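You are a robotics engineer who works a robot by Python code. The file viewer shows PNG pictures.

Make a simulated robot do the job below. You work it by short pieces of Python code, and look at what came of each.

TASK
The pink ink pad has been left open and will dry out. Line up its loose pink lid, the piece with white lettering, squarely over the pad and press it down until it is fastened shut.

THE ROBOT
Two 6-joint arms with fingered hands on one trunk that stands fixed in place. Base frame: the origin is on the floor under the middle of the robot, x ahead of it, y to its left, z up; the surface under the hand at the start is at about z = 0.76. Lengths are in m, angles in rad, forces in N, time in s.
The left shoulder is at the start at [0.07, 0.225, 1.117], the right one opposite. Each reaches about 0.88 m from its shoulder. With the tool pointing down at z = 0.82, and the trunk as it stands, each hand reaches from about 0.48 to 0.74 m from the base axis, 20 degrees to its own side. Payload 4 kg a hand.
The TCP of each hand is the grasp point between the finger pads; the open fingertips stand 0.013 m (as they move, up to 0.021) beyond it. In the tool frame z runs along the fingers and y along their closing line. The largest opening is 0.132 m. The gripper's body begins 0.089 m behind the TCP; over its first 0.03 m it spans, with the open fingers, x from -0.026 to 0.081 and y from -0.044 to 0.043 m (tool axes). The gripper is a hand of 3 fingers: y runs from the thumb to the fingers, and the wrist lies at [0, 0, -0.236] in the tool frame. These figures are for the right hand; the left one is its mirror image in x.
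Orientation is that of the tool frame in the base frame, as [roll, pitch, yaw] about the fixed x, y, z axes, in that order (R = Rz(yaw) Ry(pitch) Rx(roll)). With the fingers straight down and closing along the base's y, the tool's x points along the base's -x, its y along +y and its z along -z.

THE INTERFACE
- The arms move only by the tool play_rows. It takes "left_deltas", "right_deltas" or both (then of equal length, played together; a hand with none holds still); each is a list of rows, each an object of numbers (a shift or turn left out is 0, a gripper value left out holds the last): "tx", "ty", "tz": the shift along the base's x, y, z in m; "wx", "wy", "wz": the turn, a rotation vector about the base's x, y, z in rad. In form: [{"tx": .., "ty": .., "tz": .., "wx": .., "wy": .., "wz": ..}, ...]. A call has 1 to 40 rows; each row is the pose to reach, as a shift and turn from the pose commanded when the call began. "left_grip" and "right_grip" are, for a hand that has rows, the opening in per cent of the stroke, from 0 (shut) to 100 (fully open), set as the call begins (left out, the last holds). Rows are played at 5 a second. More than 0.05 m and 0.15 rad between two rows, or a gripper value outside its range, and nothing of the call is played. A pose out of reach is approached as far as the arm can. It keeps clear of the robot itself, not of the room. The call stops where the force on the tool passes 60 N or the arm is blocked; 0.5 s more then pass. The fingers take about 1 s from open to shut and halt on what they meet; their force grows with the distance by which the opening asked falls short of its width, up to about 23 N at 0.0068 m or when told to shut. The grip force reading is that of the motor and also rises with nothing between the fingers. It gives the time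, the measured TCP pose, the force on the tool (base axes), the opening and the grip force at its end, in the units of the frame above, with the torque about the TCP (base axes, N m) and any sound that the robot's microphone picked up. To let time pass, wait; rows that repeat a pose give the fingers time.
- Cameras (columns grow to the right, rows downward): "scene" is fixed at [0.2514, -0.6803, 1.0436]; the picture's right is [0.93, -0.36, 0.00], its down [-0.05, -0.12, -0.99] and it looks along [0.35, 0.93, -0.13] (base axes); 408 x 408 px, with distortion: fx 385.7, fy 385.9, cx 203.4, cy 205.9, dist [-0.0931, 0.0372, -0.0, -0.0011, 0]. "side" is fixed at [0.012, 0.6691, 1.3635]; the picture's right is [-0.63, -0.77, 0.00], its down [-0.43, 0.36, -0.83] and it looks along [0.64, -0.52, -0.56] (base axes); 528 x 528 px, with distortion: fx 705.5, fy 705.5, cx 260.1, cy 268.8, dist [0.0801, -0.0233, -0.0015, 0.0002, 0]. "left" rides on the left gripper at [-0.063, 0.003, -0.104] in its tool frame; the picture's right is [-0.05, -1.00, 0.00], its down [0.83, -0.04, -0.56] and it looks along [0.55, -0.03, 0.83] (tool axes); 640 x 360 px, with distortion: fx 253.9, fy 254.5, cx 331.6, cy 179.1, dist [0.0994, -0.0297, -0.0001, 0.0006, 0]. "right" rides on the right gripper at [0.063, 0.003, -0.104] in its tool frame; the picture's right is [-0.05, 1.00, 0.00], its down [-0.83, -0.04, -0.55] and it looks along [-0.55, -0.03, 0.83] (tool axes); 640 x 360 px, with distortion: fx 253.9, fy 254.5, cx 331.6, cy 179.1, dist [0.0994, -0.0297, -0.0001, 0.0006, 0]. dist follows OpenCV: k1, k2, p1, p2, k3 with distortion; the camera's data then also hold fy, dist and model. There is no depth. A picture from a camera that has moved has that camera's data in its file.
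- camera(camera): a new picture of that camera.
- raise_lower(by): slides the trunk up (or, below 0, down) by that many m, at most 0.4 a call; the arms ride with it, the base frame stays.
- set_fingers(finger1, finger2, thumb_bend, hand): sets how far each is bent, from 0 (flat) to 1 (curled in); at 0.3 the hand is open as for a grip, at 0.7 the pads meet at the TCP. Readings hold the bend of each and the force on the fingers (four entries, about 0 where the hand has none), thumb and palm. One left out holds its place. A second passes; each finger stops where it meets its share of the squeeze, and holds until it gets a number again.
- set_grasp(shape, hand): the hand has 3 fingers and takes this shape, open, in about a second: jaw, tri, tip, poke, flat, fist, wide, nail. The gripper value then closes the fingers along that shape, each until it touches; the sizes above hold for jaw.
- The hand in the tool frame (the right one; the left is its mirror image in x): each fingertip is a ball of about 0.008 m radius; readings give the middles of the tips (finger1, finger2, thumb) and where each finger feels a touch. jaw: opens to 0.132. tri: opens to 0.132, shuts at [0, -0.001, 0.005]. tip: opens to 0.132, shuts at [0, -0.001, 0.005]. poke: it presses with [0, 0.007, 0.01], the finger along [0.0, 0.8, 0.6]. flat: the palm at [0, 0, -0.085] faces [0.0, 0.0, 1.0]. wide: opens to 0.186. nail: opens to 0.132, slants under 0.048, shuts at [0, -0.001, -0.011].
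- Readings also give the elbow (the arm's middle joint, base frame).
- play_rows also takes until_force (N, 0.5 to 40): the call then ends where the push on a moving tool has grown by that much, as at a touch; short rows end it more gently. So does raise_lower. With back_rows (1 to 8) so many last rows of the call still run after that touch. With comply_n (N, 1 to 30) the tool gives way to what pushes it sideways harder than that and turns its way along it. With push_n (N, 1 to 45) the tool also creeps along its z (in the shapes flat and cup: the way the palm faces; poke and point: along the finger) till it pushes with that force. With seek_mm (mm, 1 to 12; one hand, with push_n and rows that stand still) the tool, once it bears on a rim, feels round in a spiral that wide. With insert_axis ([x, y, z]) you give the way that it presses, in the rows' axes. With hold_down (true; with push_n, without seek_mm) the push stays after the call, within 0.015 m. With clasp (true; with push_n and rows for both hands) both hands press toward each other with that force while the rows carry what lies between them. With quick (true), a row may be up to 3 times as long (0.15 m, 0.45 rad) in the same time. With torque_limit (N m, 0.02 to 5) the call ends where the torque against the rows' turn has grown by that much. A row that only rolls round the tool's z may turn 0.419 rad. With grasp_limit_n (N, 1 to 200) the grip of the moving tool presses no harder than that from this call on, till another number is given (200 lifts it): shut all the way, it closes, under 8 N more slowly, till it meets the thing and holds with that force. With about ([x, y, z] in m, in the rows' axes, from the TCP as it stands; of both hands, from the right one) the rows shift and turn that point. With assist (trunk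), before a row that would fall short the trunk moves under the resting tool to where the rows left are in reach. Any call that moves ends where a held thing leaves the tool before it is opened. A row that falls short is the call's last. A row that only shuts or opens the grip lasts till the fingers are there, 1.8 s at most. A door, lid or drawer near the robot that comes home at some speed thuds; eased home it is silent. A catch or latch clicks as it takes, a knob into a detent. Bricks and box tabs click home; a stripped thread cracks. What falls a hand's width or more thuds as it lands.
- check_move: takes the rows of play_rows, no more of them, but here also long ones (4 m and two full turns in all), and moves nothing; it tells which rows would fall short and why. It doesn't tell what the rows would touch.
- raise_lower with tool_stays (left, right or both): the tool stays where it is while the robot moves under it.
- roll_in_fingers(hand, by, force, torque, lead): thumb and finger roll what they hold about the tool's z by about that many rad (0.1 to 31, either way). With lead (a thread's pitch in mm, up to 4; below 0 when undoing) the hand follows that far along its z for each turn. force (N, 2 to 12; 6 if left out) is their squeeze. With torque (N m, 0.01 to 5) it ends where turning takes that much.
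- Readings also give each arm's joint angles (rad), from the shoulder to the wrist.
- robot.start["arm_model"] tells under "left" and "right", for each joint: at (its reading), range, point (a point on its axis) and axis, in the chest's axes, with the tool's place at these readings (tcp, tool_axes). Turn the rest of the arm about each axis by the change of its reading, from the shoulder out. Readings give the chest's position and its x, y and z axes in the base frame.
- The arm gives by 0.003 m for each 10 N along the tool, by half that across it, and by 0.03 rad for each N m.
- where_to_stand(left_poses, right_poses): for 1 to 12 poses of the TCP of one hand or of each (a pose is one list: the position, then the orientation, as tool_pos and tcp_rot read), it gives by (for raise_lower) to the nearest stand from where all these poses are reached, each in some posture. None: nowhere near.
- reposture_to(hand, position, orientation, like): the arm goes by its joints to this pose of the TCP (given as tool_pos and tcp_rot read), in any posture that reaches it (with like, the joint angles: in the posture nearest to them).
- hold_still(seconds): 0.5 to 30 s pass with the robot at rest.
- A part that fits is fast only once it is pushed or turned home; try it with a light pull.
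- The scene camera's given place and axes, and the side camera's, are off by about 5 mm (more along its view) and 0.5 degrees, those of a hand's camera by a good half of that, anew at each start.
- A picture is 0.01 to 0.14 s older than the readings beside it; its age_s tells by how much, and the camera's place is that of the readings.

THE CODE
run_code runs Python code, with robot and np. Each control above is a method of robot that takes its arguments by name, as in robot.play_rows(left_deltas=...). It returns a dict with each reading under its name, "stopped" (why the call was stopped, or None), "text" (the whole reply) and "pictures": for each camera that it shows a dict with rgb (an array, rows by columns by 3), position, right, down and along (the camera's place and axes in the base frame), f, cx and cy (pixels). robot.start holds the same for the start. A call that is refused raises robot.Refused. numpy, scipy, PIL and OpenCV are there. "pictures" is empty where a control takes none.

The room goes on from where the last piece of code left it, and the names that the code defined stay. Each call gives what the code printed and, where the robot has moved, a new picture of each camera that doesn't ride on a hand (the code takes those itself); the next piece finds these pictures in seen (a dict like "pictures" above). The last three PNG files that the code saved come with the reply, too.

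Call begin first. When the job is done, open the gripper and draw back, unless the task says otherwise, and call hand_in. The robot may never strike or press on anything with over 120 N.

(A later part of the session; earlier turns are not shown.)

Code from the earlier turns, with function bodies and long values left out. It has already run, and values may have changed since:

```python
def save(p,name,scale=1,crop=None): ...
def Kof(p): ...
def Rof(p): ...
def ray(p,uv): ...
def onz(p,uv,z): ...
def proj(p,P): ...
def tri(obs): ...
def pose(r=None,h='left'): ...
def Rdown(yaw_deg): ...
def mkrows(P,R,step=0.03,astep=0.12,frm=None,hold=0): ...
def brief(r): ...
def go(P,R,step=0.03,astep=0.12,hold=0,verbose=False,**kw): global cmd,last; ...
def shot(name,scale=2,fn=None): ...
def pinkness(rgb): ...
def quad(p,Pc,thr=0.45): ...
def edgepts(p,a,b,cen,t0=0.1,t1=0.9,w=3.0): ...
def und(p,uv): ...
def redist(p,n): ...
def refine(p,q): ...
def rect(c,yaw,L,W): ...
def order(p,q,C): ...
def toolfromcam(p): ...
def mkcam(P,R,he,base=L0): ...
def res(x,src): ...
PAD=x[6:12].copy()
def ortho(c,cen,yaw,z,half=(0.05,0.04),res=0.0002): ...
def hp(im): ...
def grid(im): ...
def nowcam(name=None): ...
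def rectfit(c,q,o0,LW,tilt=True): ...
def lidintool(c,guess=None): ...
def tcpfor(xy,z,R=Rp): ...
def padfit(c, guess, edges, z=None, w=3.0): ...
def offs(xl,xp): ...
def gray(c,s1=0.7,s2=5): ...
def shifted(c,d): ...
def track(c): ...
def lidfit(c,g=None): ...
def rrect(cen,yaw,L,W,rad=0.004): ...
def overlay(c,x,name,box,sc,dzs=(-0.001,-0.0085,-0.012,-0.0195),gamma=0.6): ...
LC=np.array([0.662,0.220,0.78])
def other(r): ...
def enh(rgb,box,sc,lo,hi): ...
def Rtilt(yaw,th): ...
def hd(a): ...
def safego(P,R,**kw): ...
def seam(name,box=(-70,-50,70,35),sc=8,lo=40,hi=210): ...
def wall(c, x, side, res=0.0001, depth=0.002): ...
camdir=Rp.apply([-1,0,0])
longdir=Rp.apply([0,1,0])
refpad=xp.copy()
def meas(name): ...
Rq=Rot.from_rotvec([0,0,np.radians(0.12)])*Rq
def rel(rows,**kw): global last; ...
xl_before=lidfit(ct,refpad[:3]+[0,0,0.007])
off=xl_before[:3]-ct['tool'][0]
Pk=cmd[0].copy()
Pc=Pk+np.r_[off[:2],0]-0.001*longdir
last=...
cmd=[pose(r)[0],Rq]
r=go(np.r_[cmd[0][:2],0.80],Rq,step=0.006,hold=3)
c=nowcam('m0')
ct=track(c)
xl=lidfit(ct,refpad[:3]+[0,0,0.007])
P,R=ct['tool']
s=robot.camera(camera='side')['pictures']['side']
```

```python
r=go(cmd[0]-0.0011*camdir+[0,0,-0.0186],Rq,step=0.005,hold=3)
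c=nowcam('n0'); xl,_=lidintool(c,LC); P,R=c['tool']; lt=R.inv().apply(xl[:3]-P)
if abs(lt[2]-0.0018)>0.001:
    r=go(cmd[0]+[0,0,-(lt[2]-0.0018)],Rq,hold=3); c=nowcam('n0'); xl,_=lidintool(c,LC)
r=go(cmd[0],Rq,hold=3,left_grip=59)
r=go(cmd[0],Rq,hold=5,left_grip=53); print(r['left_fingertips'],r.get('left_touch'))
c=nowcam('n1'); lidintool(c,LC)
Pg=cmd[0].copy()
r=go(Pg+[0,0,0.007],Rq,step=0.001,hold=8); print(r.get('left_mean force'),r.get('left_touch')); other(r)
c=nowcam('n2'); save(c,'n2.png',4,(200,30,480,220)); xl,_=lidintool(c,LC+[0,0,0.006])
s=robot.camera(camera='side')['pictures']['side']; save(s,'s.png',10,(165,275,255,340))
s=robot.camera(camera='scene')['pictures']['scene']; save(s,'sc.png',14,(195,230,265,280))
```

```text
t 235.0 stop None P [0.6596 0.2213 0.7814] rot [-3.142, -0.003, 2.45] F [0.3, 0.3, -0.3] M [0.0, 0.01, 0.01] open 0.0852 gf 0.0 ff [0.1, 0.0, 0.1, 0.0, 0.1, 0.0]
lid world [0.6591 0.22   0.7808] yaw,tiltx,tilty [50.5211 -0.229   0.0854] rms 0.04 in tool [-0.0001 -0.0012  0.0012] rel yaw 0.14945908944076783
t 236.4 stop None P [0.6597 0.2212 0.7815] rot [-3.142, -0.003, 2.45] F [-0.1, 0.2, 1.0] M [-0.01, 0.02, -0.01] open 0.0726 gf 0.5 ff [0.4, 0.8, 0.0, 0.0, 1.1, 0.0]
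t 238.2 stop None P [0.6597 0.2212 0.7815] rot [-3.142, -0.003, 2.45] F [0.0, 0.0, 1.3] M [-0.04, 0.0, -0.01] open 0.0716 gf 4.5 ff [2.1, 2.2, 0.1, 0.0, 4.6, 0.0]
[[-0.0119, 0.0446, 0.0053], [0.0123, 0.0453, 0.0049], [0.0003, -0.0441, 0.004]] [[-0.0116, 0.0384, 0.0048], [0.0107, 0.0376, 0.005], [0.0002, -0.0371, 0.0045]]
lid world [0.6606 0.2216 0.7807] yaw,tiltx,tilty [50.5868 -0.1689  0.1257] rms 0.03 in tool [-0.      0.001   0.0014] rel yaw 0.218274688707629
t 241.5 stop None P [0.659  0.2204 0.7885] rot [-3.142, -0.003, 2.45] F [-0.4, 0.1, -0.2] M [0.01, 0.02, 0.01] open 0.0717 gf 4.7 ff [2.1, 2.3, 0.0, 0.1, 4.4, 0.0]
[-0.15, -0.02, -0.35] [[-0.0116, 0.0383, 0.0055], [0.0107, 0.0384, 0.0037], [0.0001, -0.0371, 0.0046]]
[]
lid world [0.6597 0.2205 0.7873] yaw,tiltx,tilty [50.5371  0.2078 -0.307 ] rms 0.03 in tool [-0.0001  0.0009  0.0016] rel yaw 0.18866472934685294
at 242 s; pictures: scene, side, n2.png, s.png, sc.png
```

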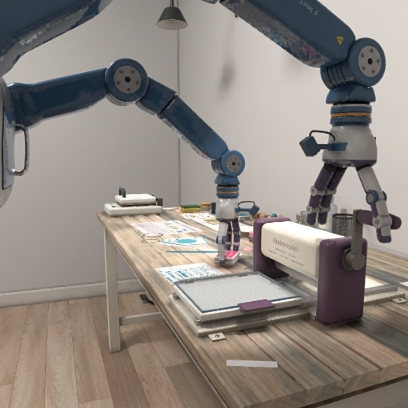

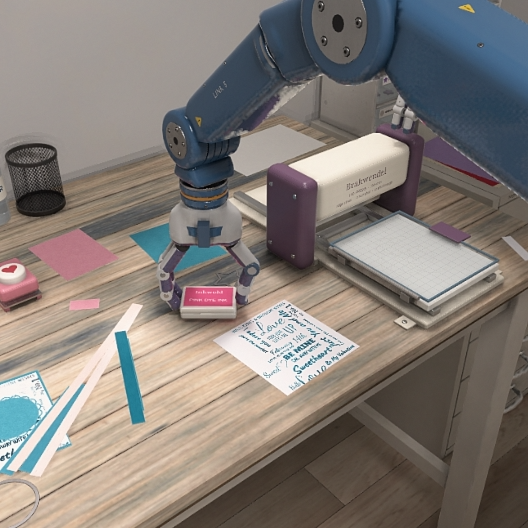

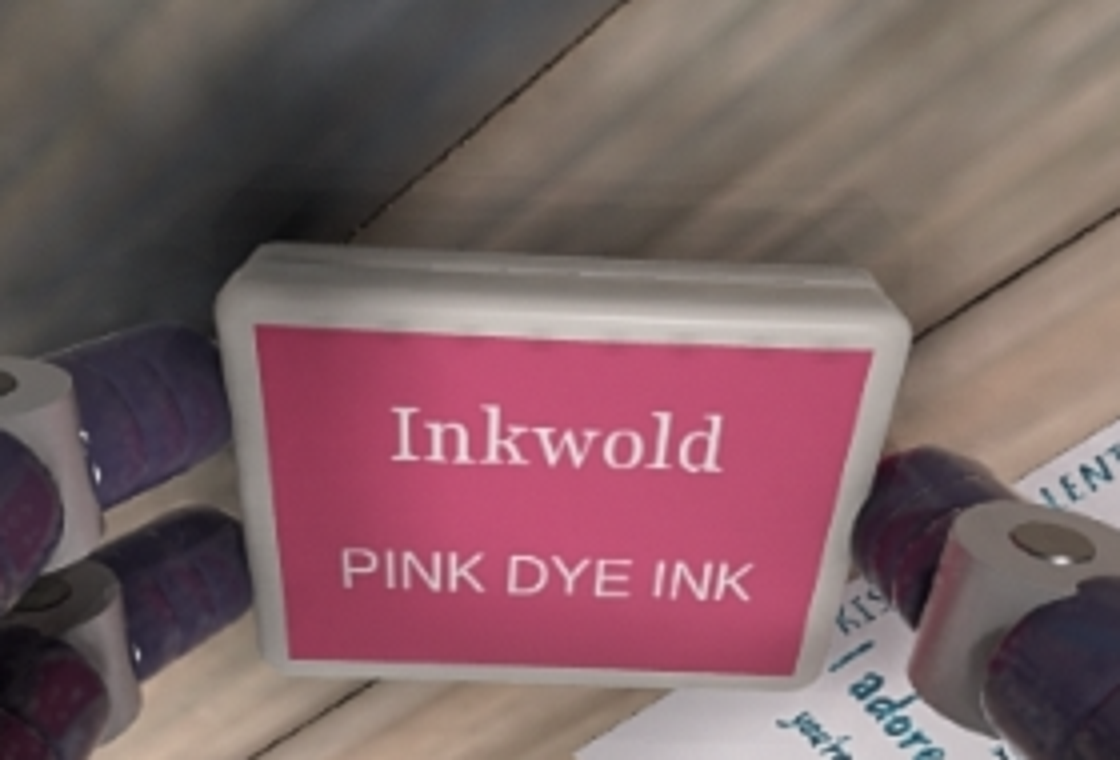

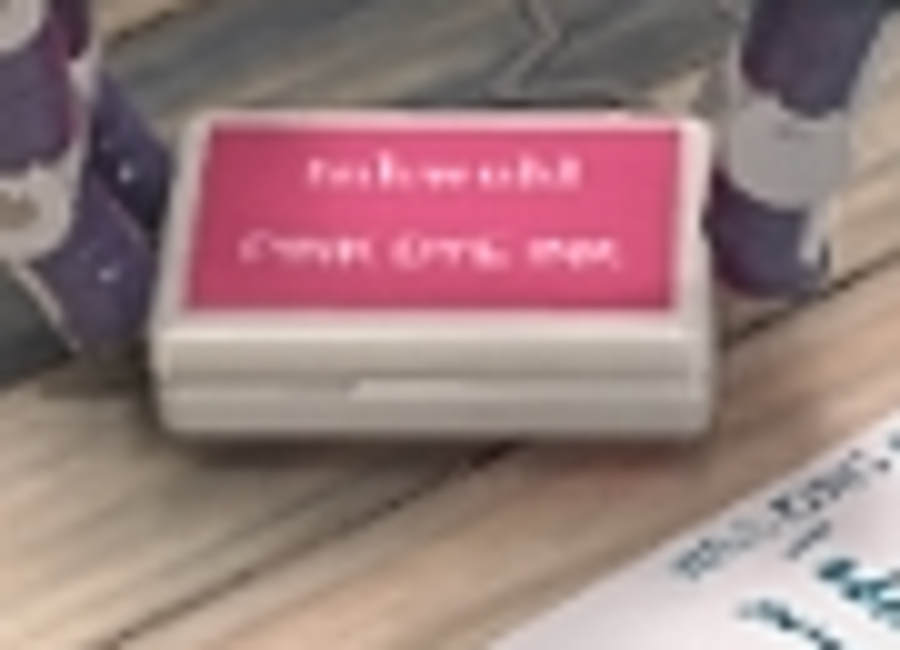

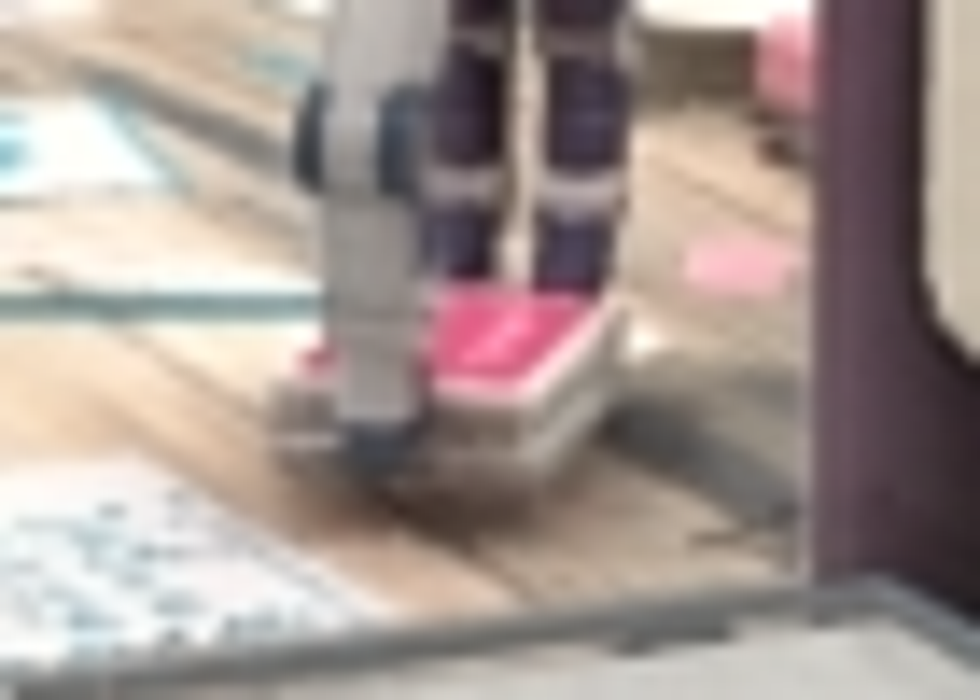

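```python
r=go(Pg+[0,0,-0.003],Rq,step=0.0008,until_force=1.5); other(r)
r=go(cmd[0],Rq,hold=4,left_grip=60)
r=robot.hold_still(seconds=3); last=r
c=nowcam('p0'); lidintool(c,LC)
r=go(cmd[0],Rq,hold=5,left_grip=53); print(r['left_fingertips'],r.get('left_touch'))
Pg=cmd[0].copy()
r=go(Pg+[0,0,0.007],Rq,step=0.001,hold=6); print(r.get('left_mean force'),r.get('left_touch')); other(r)
c=nowcam('p2'); save(c,'p2.png',4,(200,30,480,220)); xl,_=lidintool(c,LC+[0,0,0.006])
s=robot.camera(camera='side')['pictures']['side']; save(s,'s.png',10,(165,275,255,340))
```

```text
STOPPED: stopped in row 12 (left hand): the force on the tool changed by as much as was asked; the commanded pose now lies on the row's line, as far along as the tool got
t 244.3 stop stopped in row 12 (left hand): the force on the tool changed by as much as was asked; the commanded pose now lies on the row's line, as far along as the tool got P [0.6593 0.2203 0.7815] rot [-3.142, -0.003, 2.45] F [-0.4, -0.5, -0.4] M [-0.02, 0.01, 0.0] open 0.0717 gf 5.2 ff [2.1, 2.4, 0.1, 0.0, 4.4, 0.0]
["stopped in row 12 (left hand): the force on the tool changed by as much as was asked; the commanded pose now lies on the row's line, as far along as the tool got"]
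t 245.4 stop None P [0.659  0.2205 0.7811] rot [-3.136, -0.014, 2.459] F [-0.3, -0.7, -0.1] M [0.02, -0.02, 0.0] open 0.0794 gf 0.0 ff [0.0, 0.0, 0.0, 0.0, 0.0, 0.1]
lid world [0.66   0.221  0.7806] yaw,tiltx,tilty [50.8048 -0.2104  0.1125] rms 0.04 in tool [-0.0001  0.001   0.0008] rel yaw -0.04239394586048178
t 250.5 stop None P [0.659  0.2205 0.7811] rot [-3.134, -0.014, 2.459] F [0.8, -0.1, -1.0] M [-0.02, -0.01, -0.02] open 0.0716 gf 5.0 ff [1.9, 1.6, 0.0, 0.1, 3.5, 0.0]
[[-0.012, 0.0446, 0.0054], [0.0123, 0.044, 0.0052], [-0.0003, -0.0454, 0.0038]] [[-0.012, 0.0384, 0.0056], [0.012, 0.0378, 0.005], [0.0002, -0.0367, 0.0044]]
t 253.5 stop None P [0.6594 0.2197 0.788 ] rot [-3.134, -0.014, 2.459] F [-0.2, 0.2, -1.0] M [0.0, 0.01, 0.03] open 0.0713 gf 5.1 ff [2.3, 2.4, 0.0, 0.1, 4.4, 0.0]
[0.05, -0.09, -0.4] [[-0.0117, 0.0372, 0.0044], [0.0122, 0.0379, 0.0053], [-0.0001, -0.0379, 0.0043]]
[]
lid world [0.6592 0.2198 0.7869] yaw,tiltx,tilty [50.8452  0.222  -0.0453] rms 0.05 in tool [-0.0002 -0.      0.0009] rel yaw 0.0060171636024347
at 254 s; pictures: scene, side, p2.png, s.png
```

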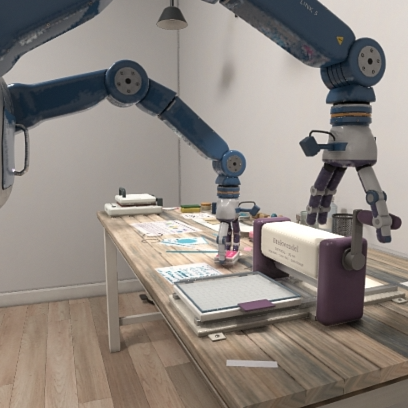

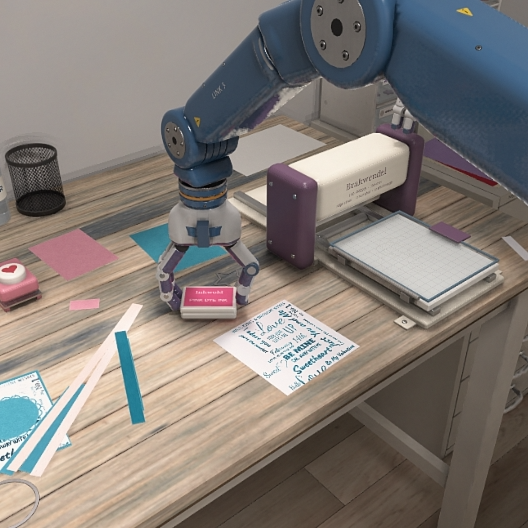

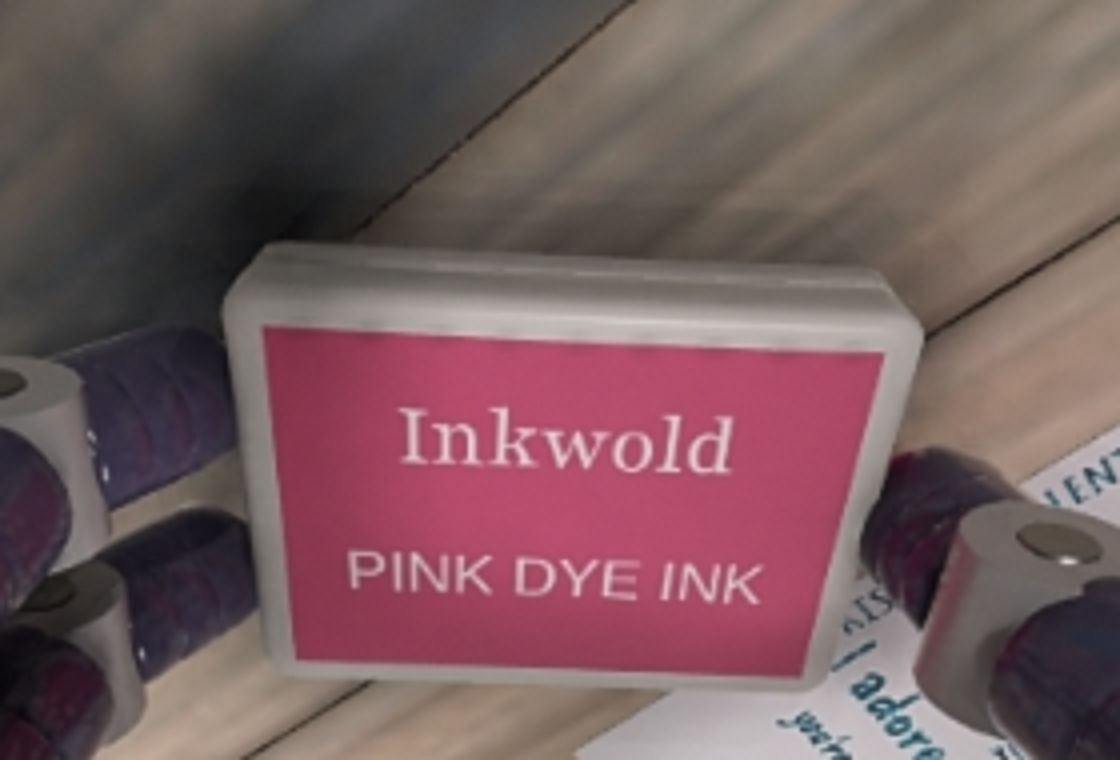

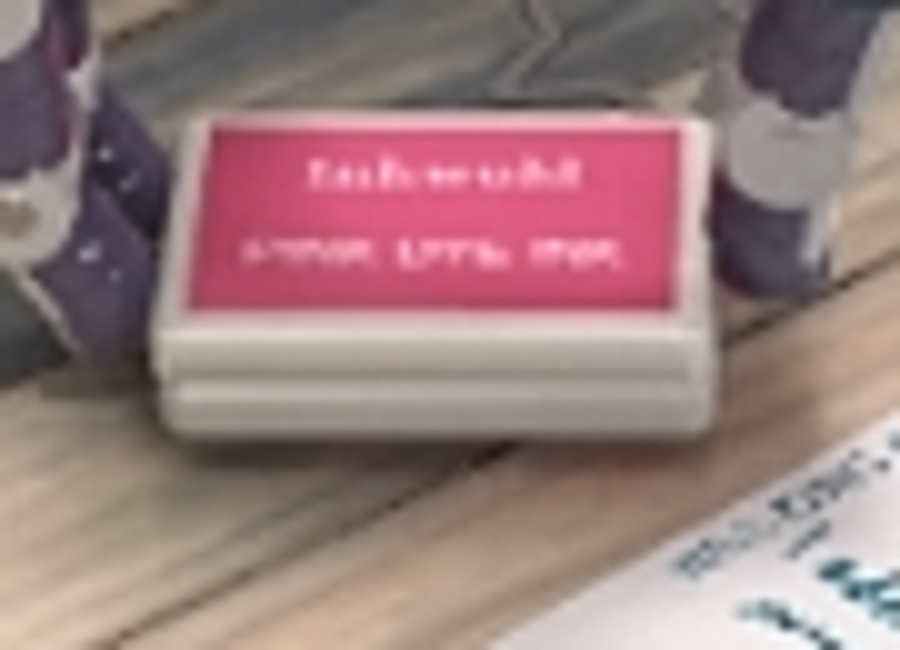

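```python
r=go(Pg+[0,0,-0.003],Rq,step=0.0008,until_force=1.5); other(r)
r=go(cmd[0],Rq,hold=4,left_grip=66)
r=go(cmd[0]+[0,0,0.025],Rq,step=0.006,hold=2)
c=nowcam('q0'); ct=track(c); xl=lidfit(ct,refpad[:3]+[0,0,0.007]); offs(xl,refpad); save(c,'q0.png',4,(200,30,480,220))
print('from start place',np.linalg.norm(xl[:2]-PAD[:2]))
r=go(cmd[0]+[0,0,0.05],Rq,step=0.02,left_grip=100)
r=go((0.6585,0.2248,0.9385),Rdown(0),hold=2)
r=robot.hold_still(seconds=2); last=r; other(r)
p=shot('end')
s=robot.camera(camera='side')['pictures']['side']; save(s,'s.png',10,(165,280,255,340))
```

```text
STOPPED: stopped in row 11 (left hand): the force on the tool changed by as much as was asked; the commanded pose now lies on the row's line, as far along as the tool got
t 256.3 stop stopped in row 11 (left hand): the force on the tool changed by as much as was asked; the commanded pose now lies on the row's line, as far along as the tool got P [0.6586 0.2194 0.7808] rot [-3.134, -0.014, 2.459] F [0.2, -0.3, -0.5] M [0.01, 0.01, -0.02] open 0.0713 gf 4.4 ff [2.3, 2.3, 0.0, 0.0, 4.6, 0.1]
["stopped in row 11 (left hand): the force on the tool changed by as much as was asked; the commanded pose now lies on the row's line, as far along as the tool got"]
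t 257.3 stop None P [0.6588 0.2205 0.7812] rot [3.136, -0.004, 2.448] F [0.9, 0.3, 0.1] M [0.0, 0.01, 0.04] open 0.0846 gf 0.0 ff [0.0, 0.0, 0.1, 0.0, 0.0, 0.1]
t 258.8 stop None P [0.6584 0.2201 0.8063] rot [3.136, -0.004, 2.448] F [0.4, 0.6, -0.5] M [-0.03, 0.02, -0.01] open 0.0845 gf 0.0 ff [0.1, 0.0, 0.1, 0.0, 0.1, 0.0]
track corr [-0.0003  0.0008  0.     -0.0014  0.0001  0.0019] rms 0.02 sig 0.0925
lid world [0.6588 0.2199 0.7802] yaw,tiltx,tilty [50.1881 -0.2866 -0.0759] rms 0.03
  lid-pad mm: along long -1.34 toward cam -1.4 z 6.86 yaw -0.28
from start place 0.016796412527042646
t 259.9 stop None P [0.6586 0.2206 0.8561] rot [3.136, -0.004, 2.448] F [0.7, -0.2, 0.1] M [-0.01, 0.0, -0.02] open 0.132 gf 0.0 ff [0.0, 0.1, 0.0, 0.0, 0.0, 0.0]
t 261.7 stop None P [0.6592 0.2251 0.939 ] rot [3.13, -0.001, -3.141] F [-0.7, -0.2, 0.4] M [0.03, 0.01, -0.02] open 0.132 gf 0.1 ff [0.0, 0.0, 0.0, 0.1, 0.0, 0.0]
[]
at 264 s; pictures: scene, side, q0.png, end.png, s.png
```

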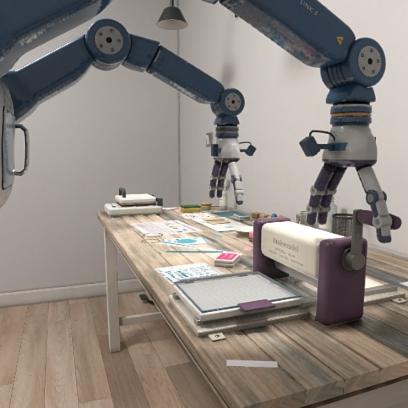

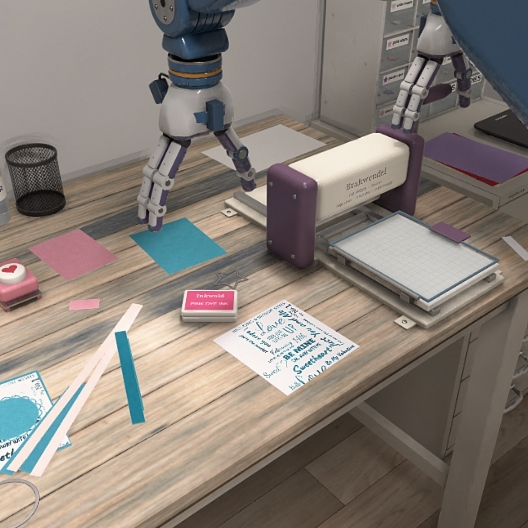

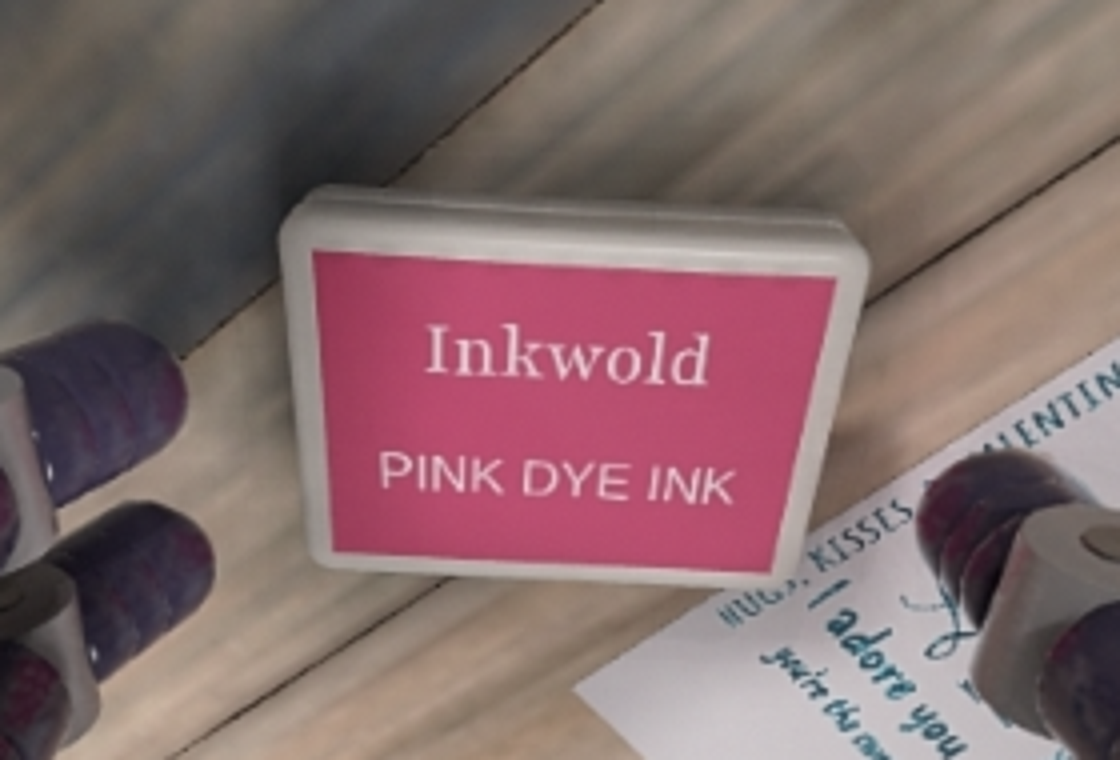

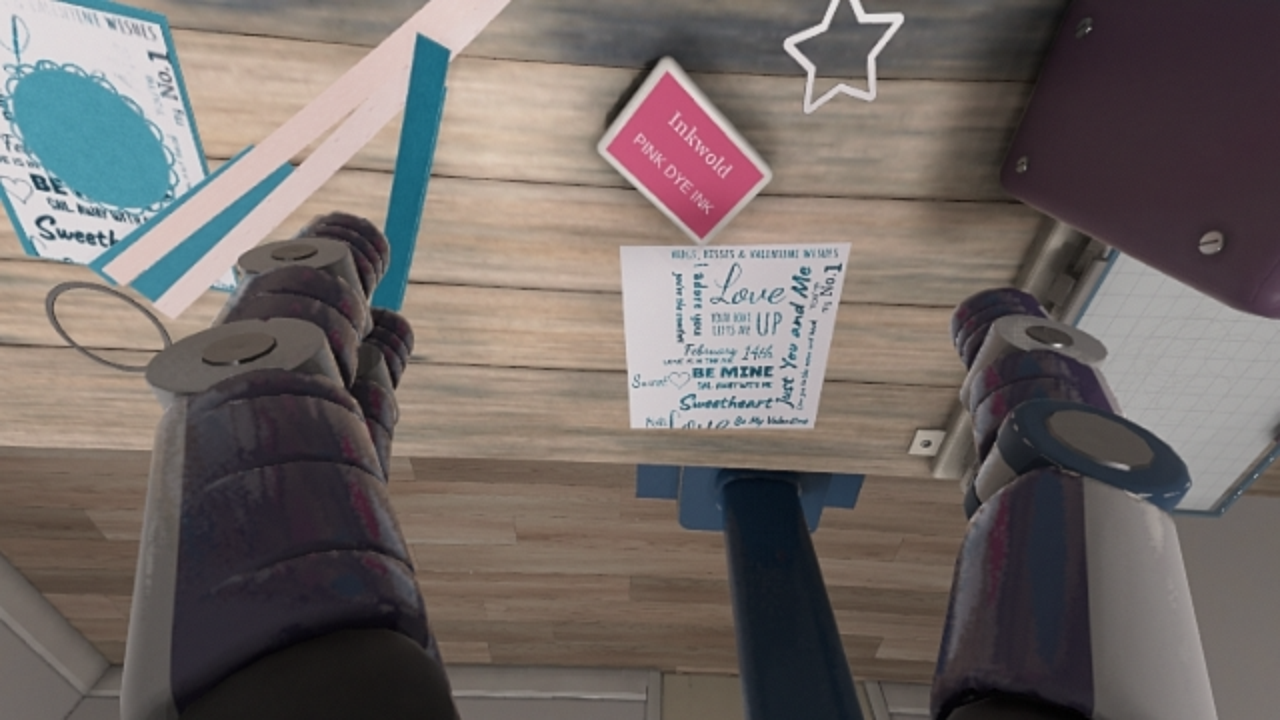

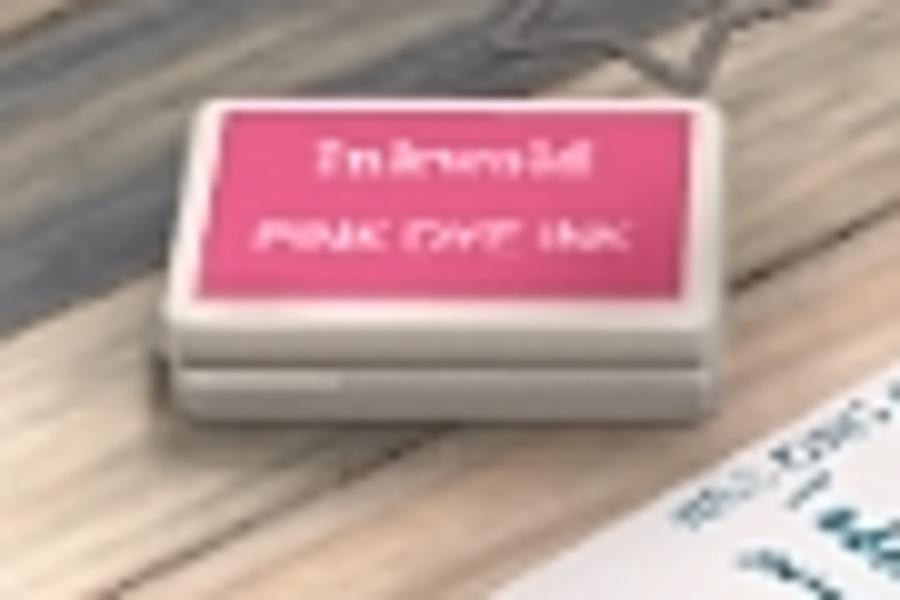

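Request:
hand_in()

```text
Handed in.
```

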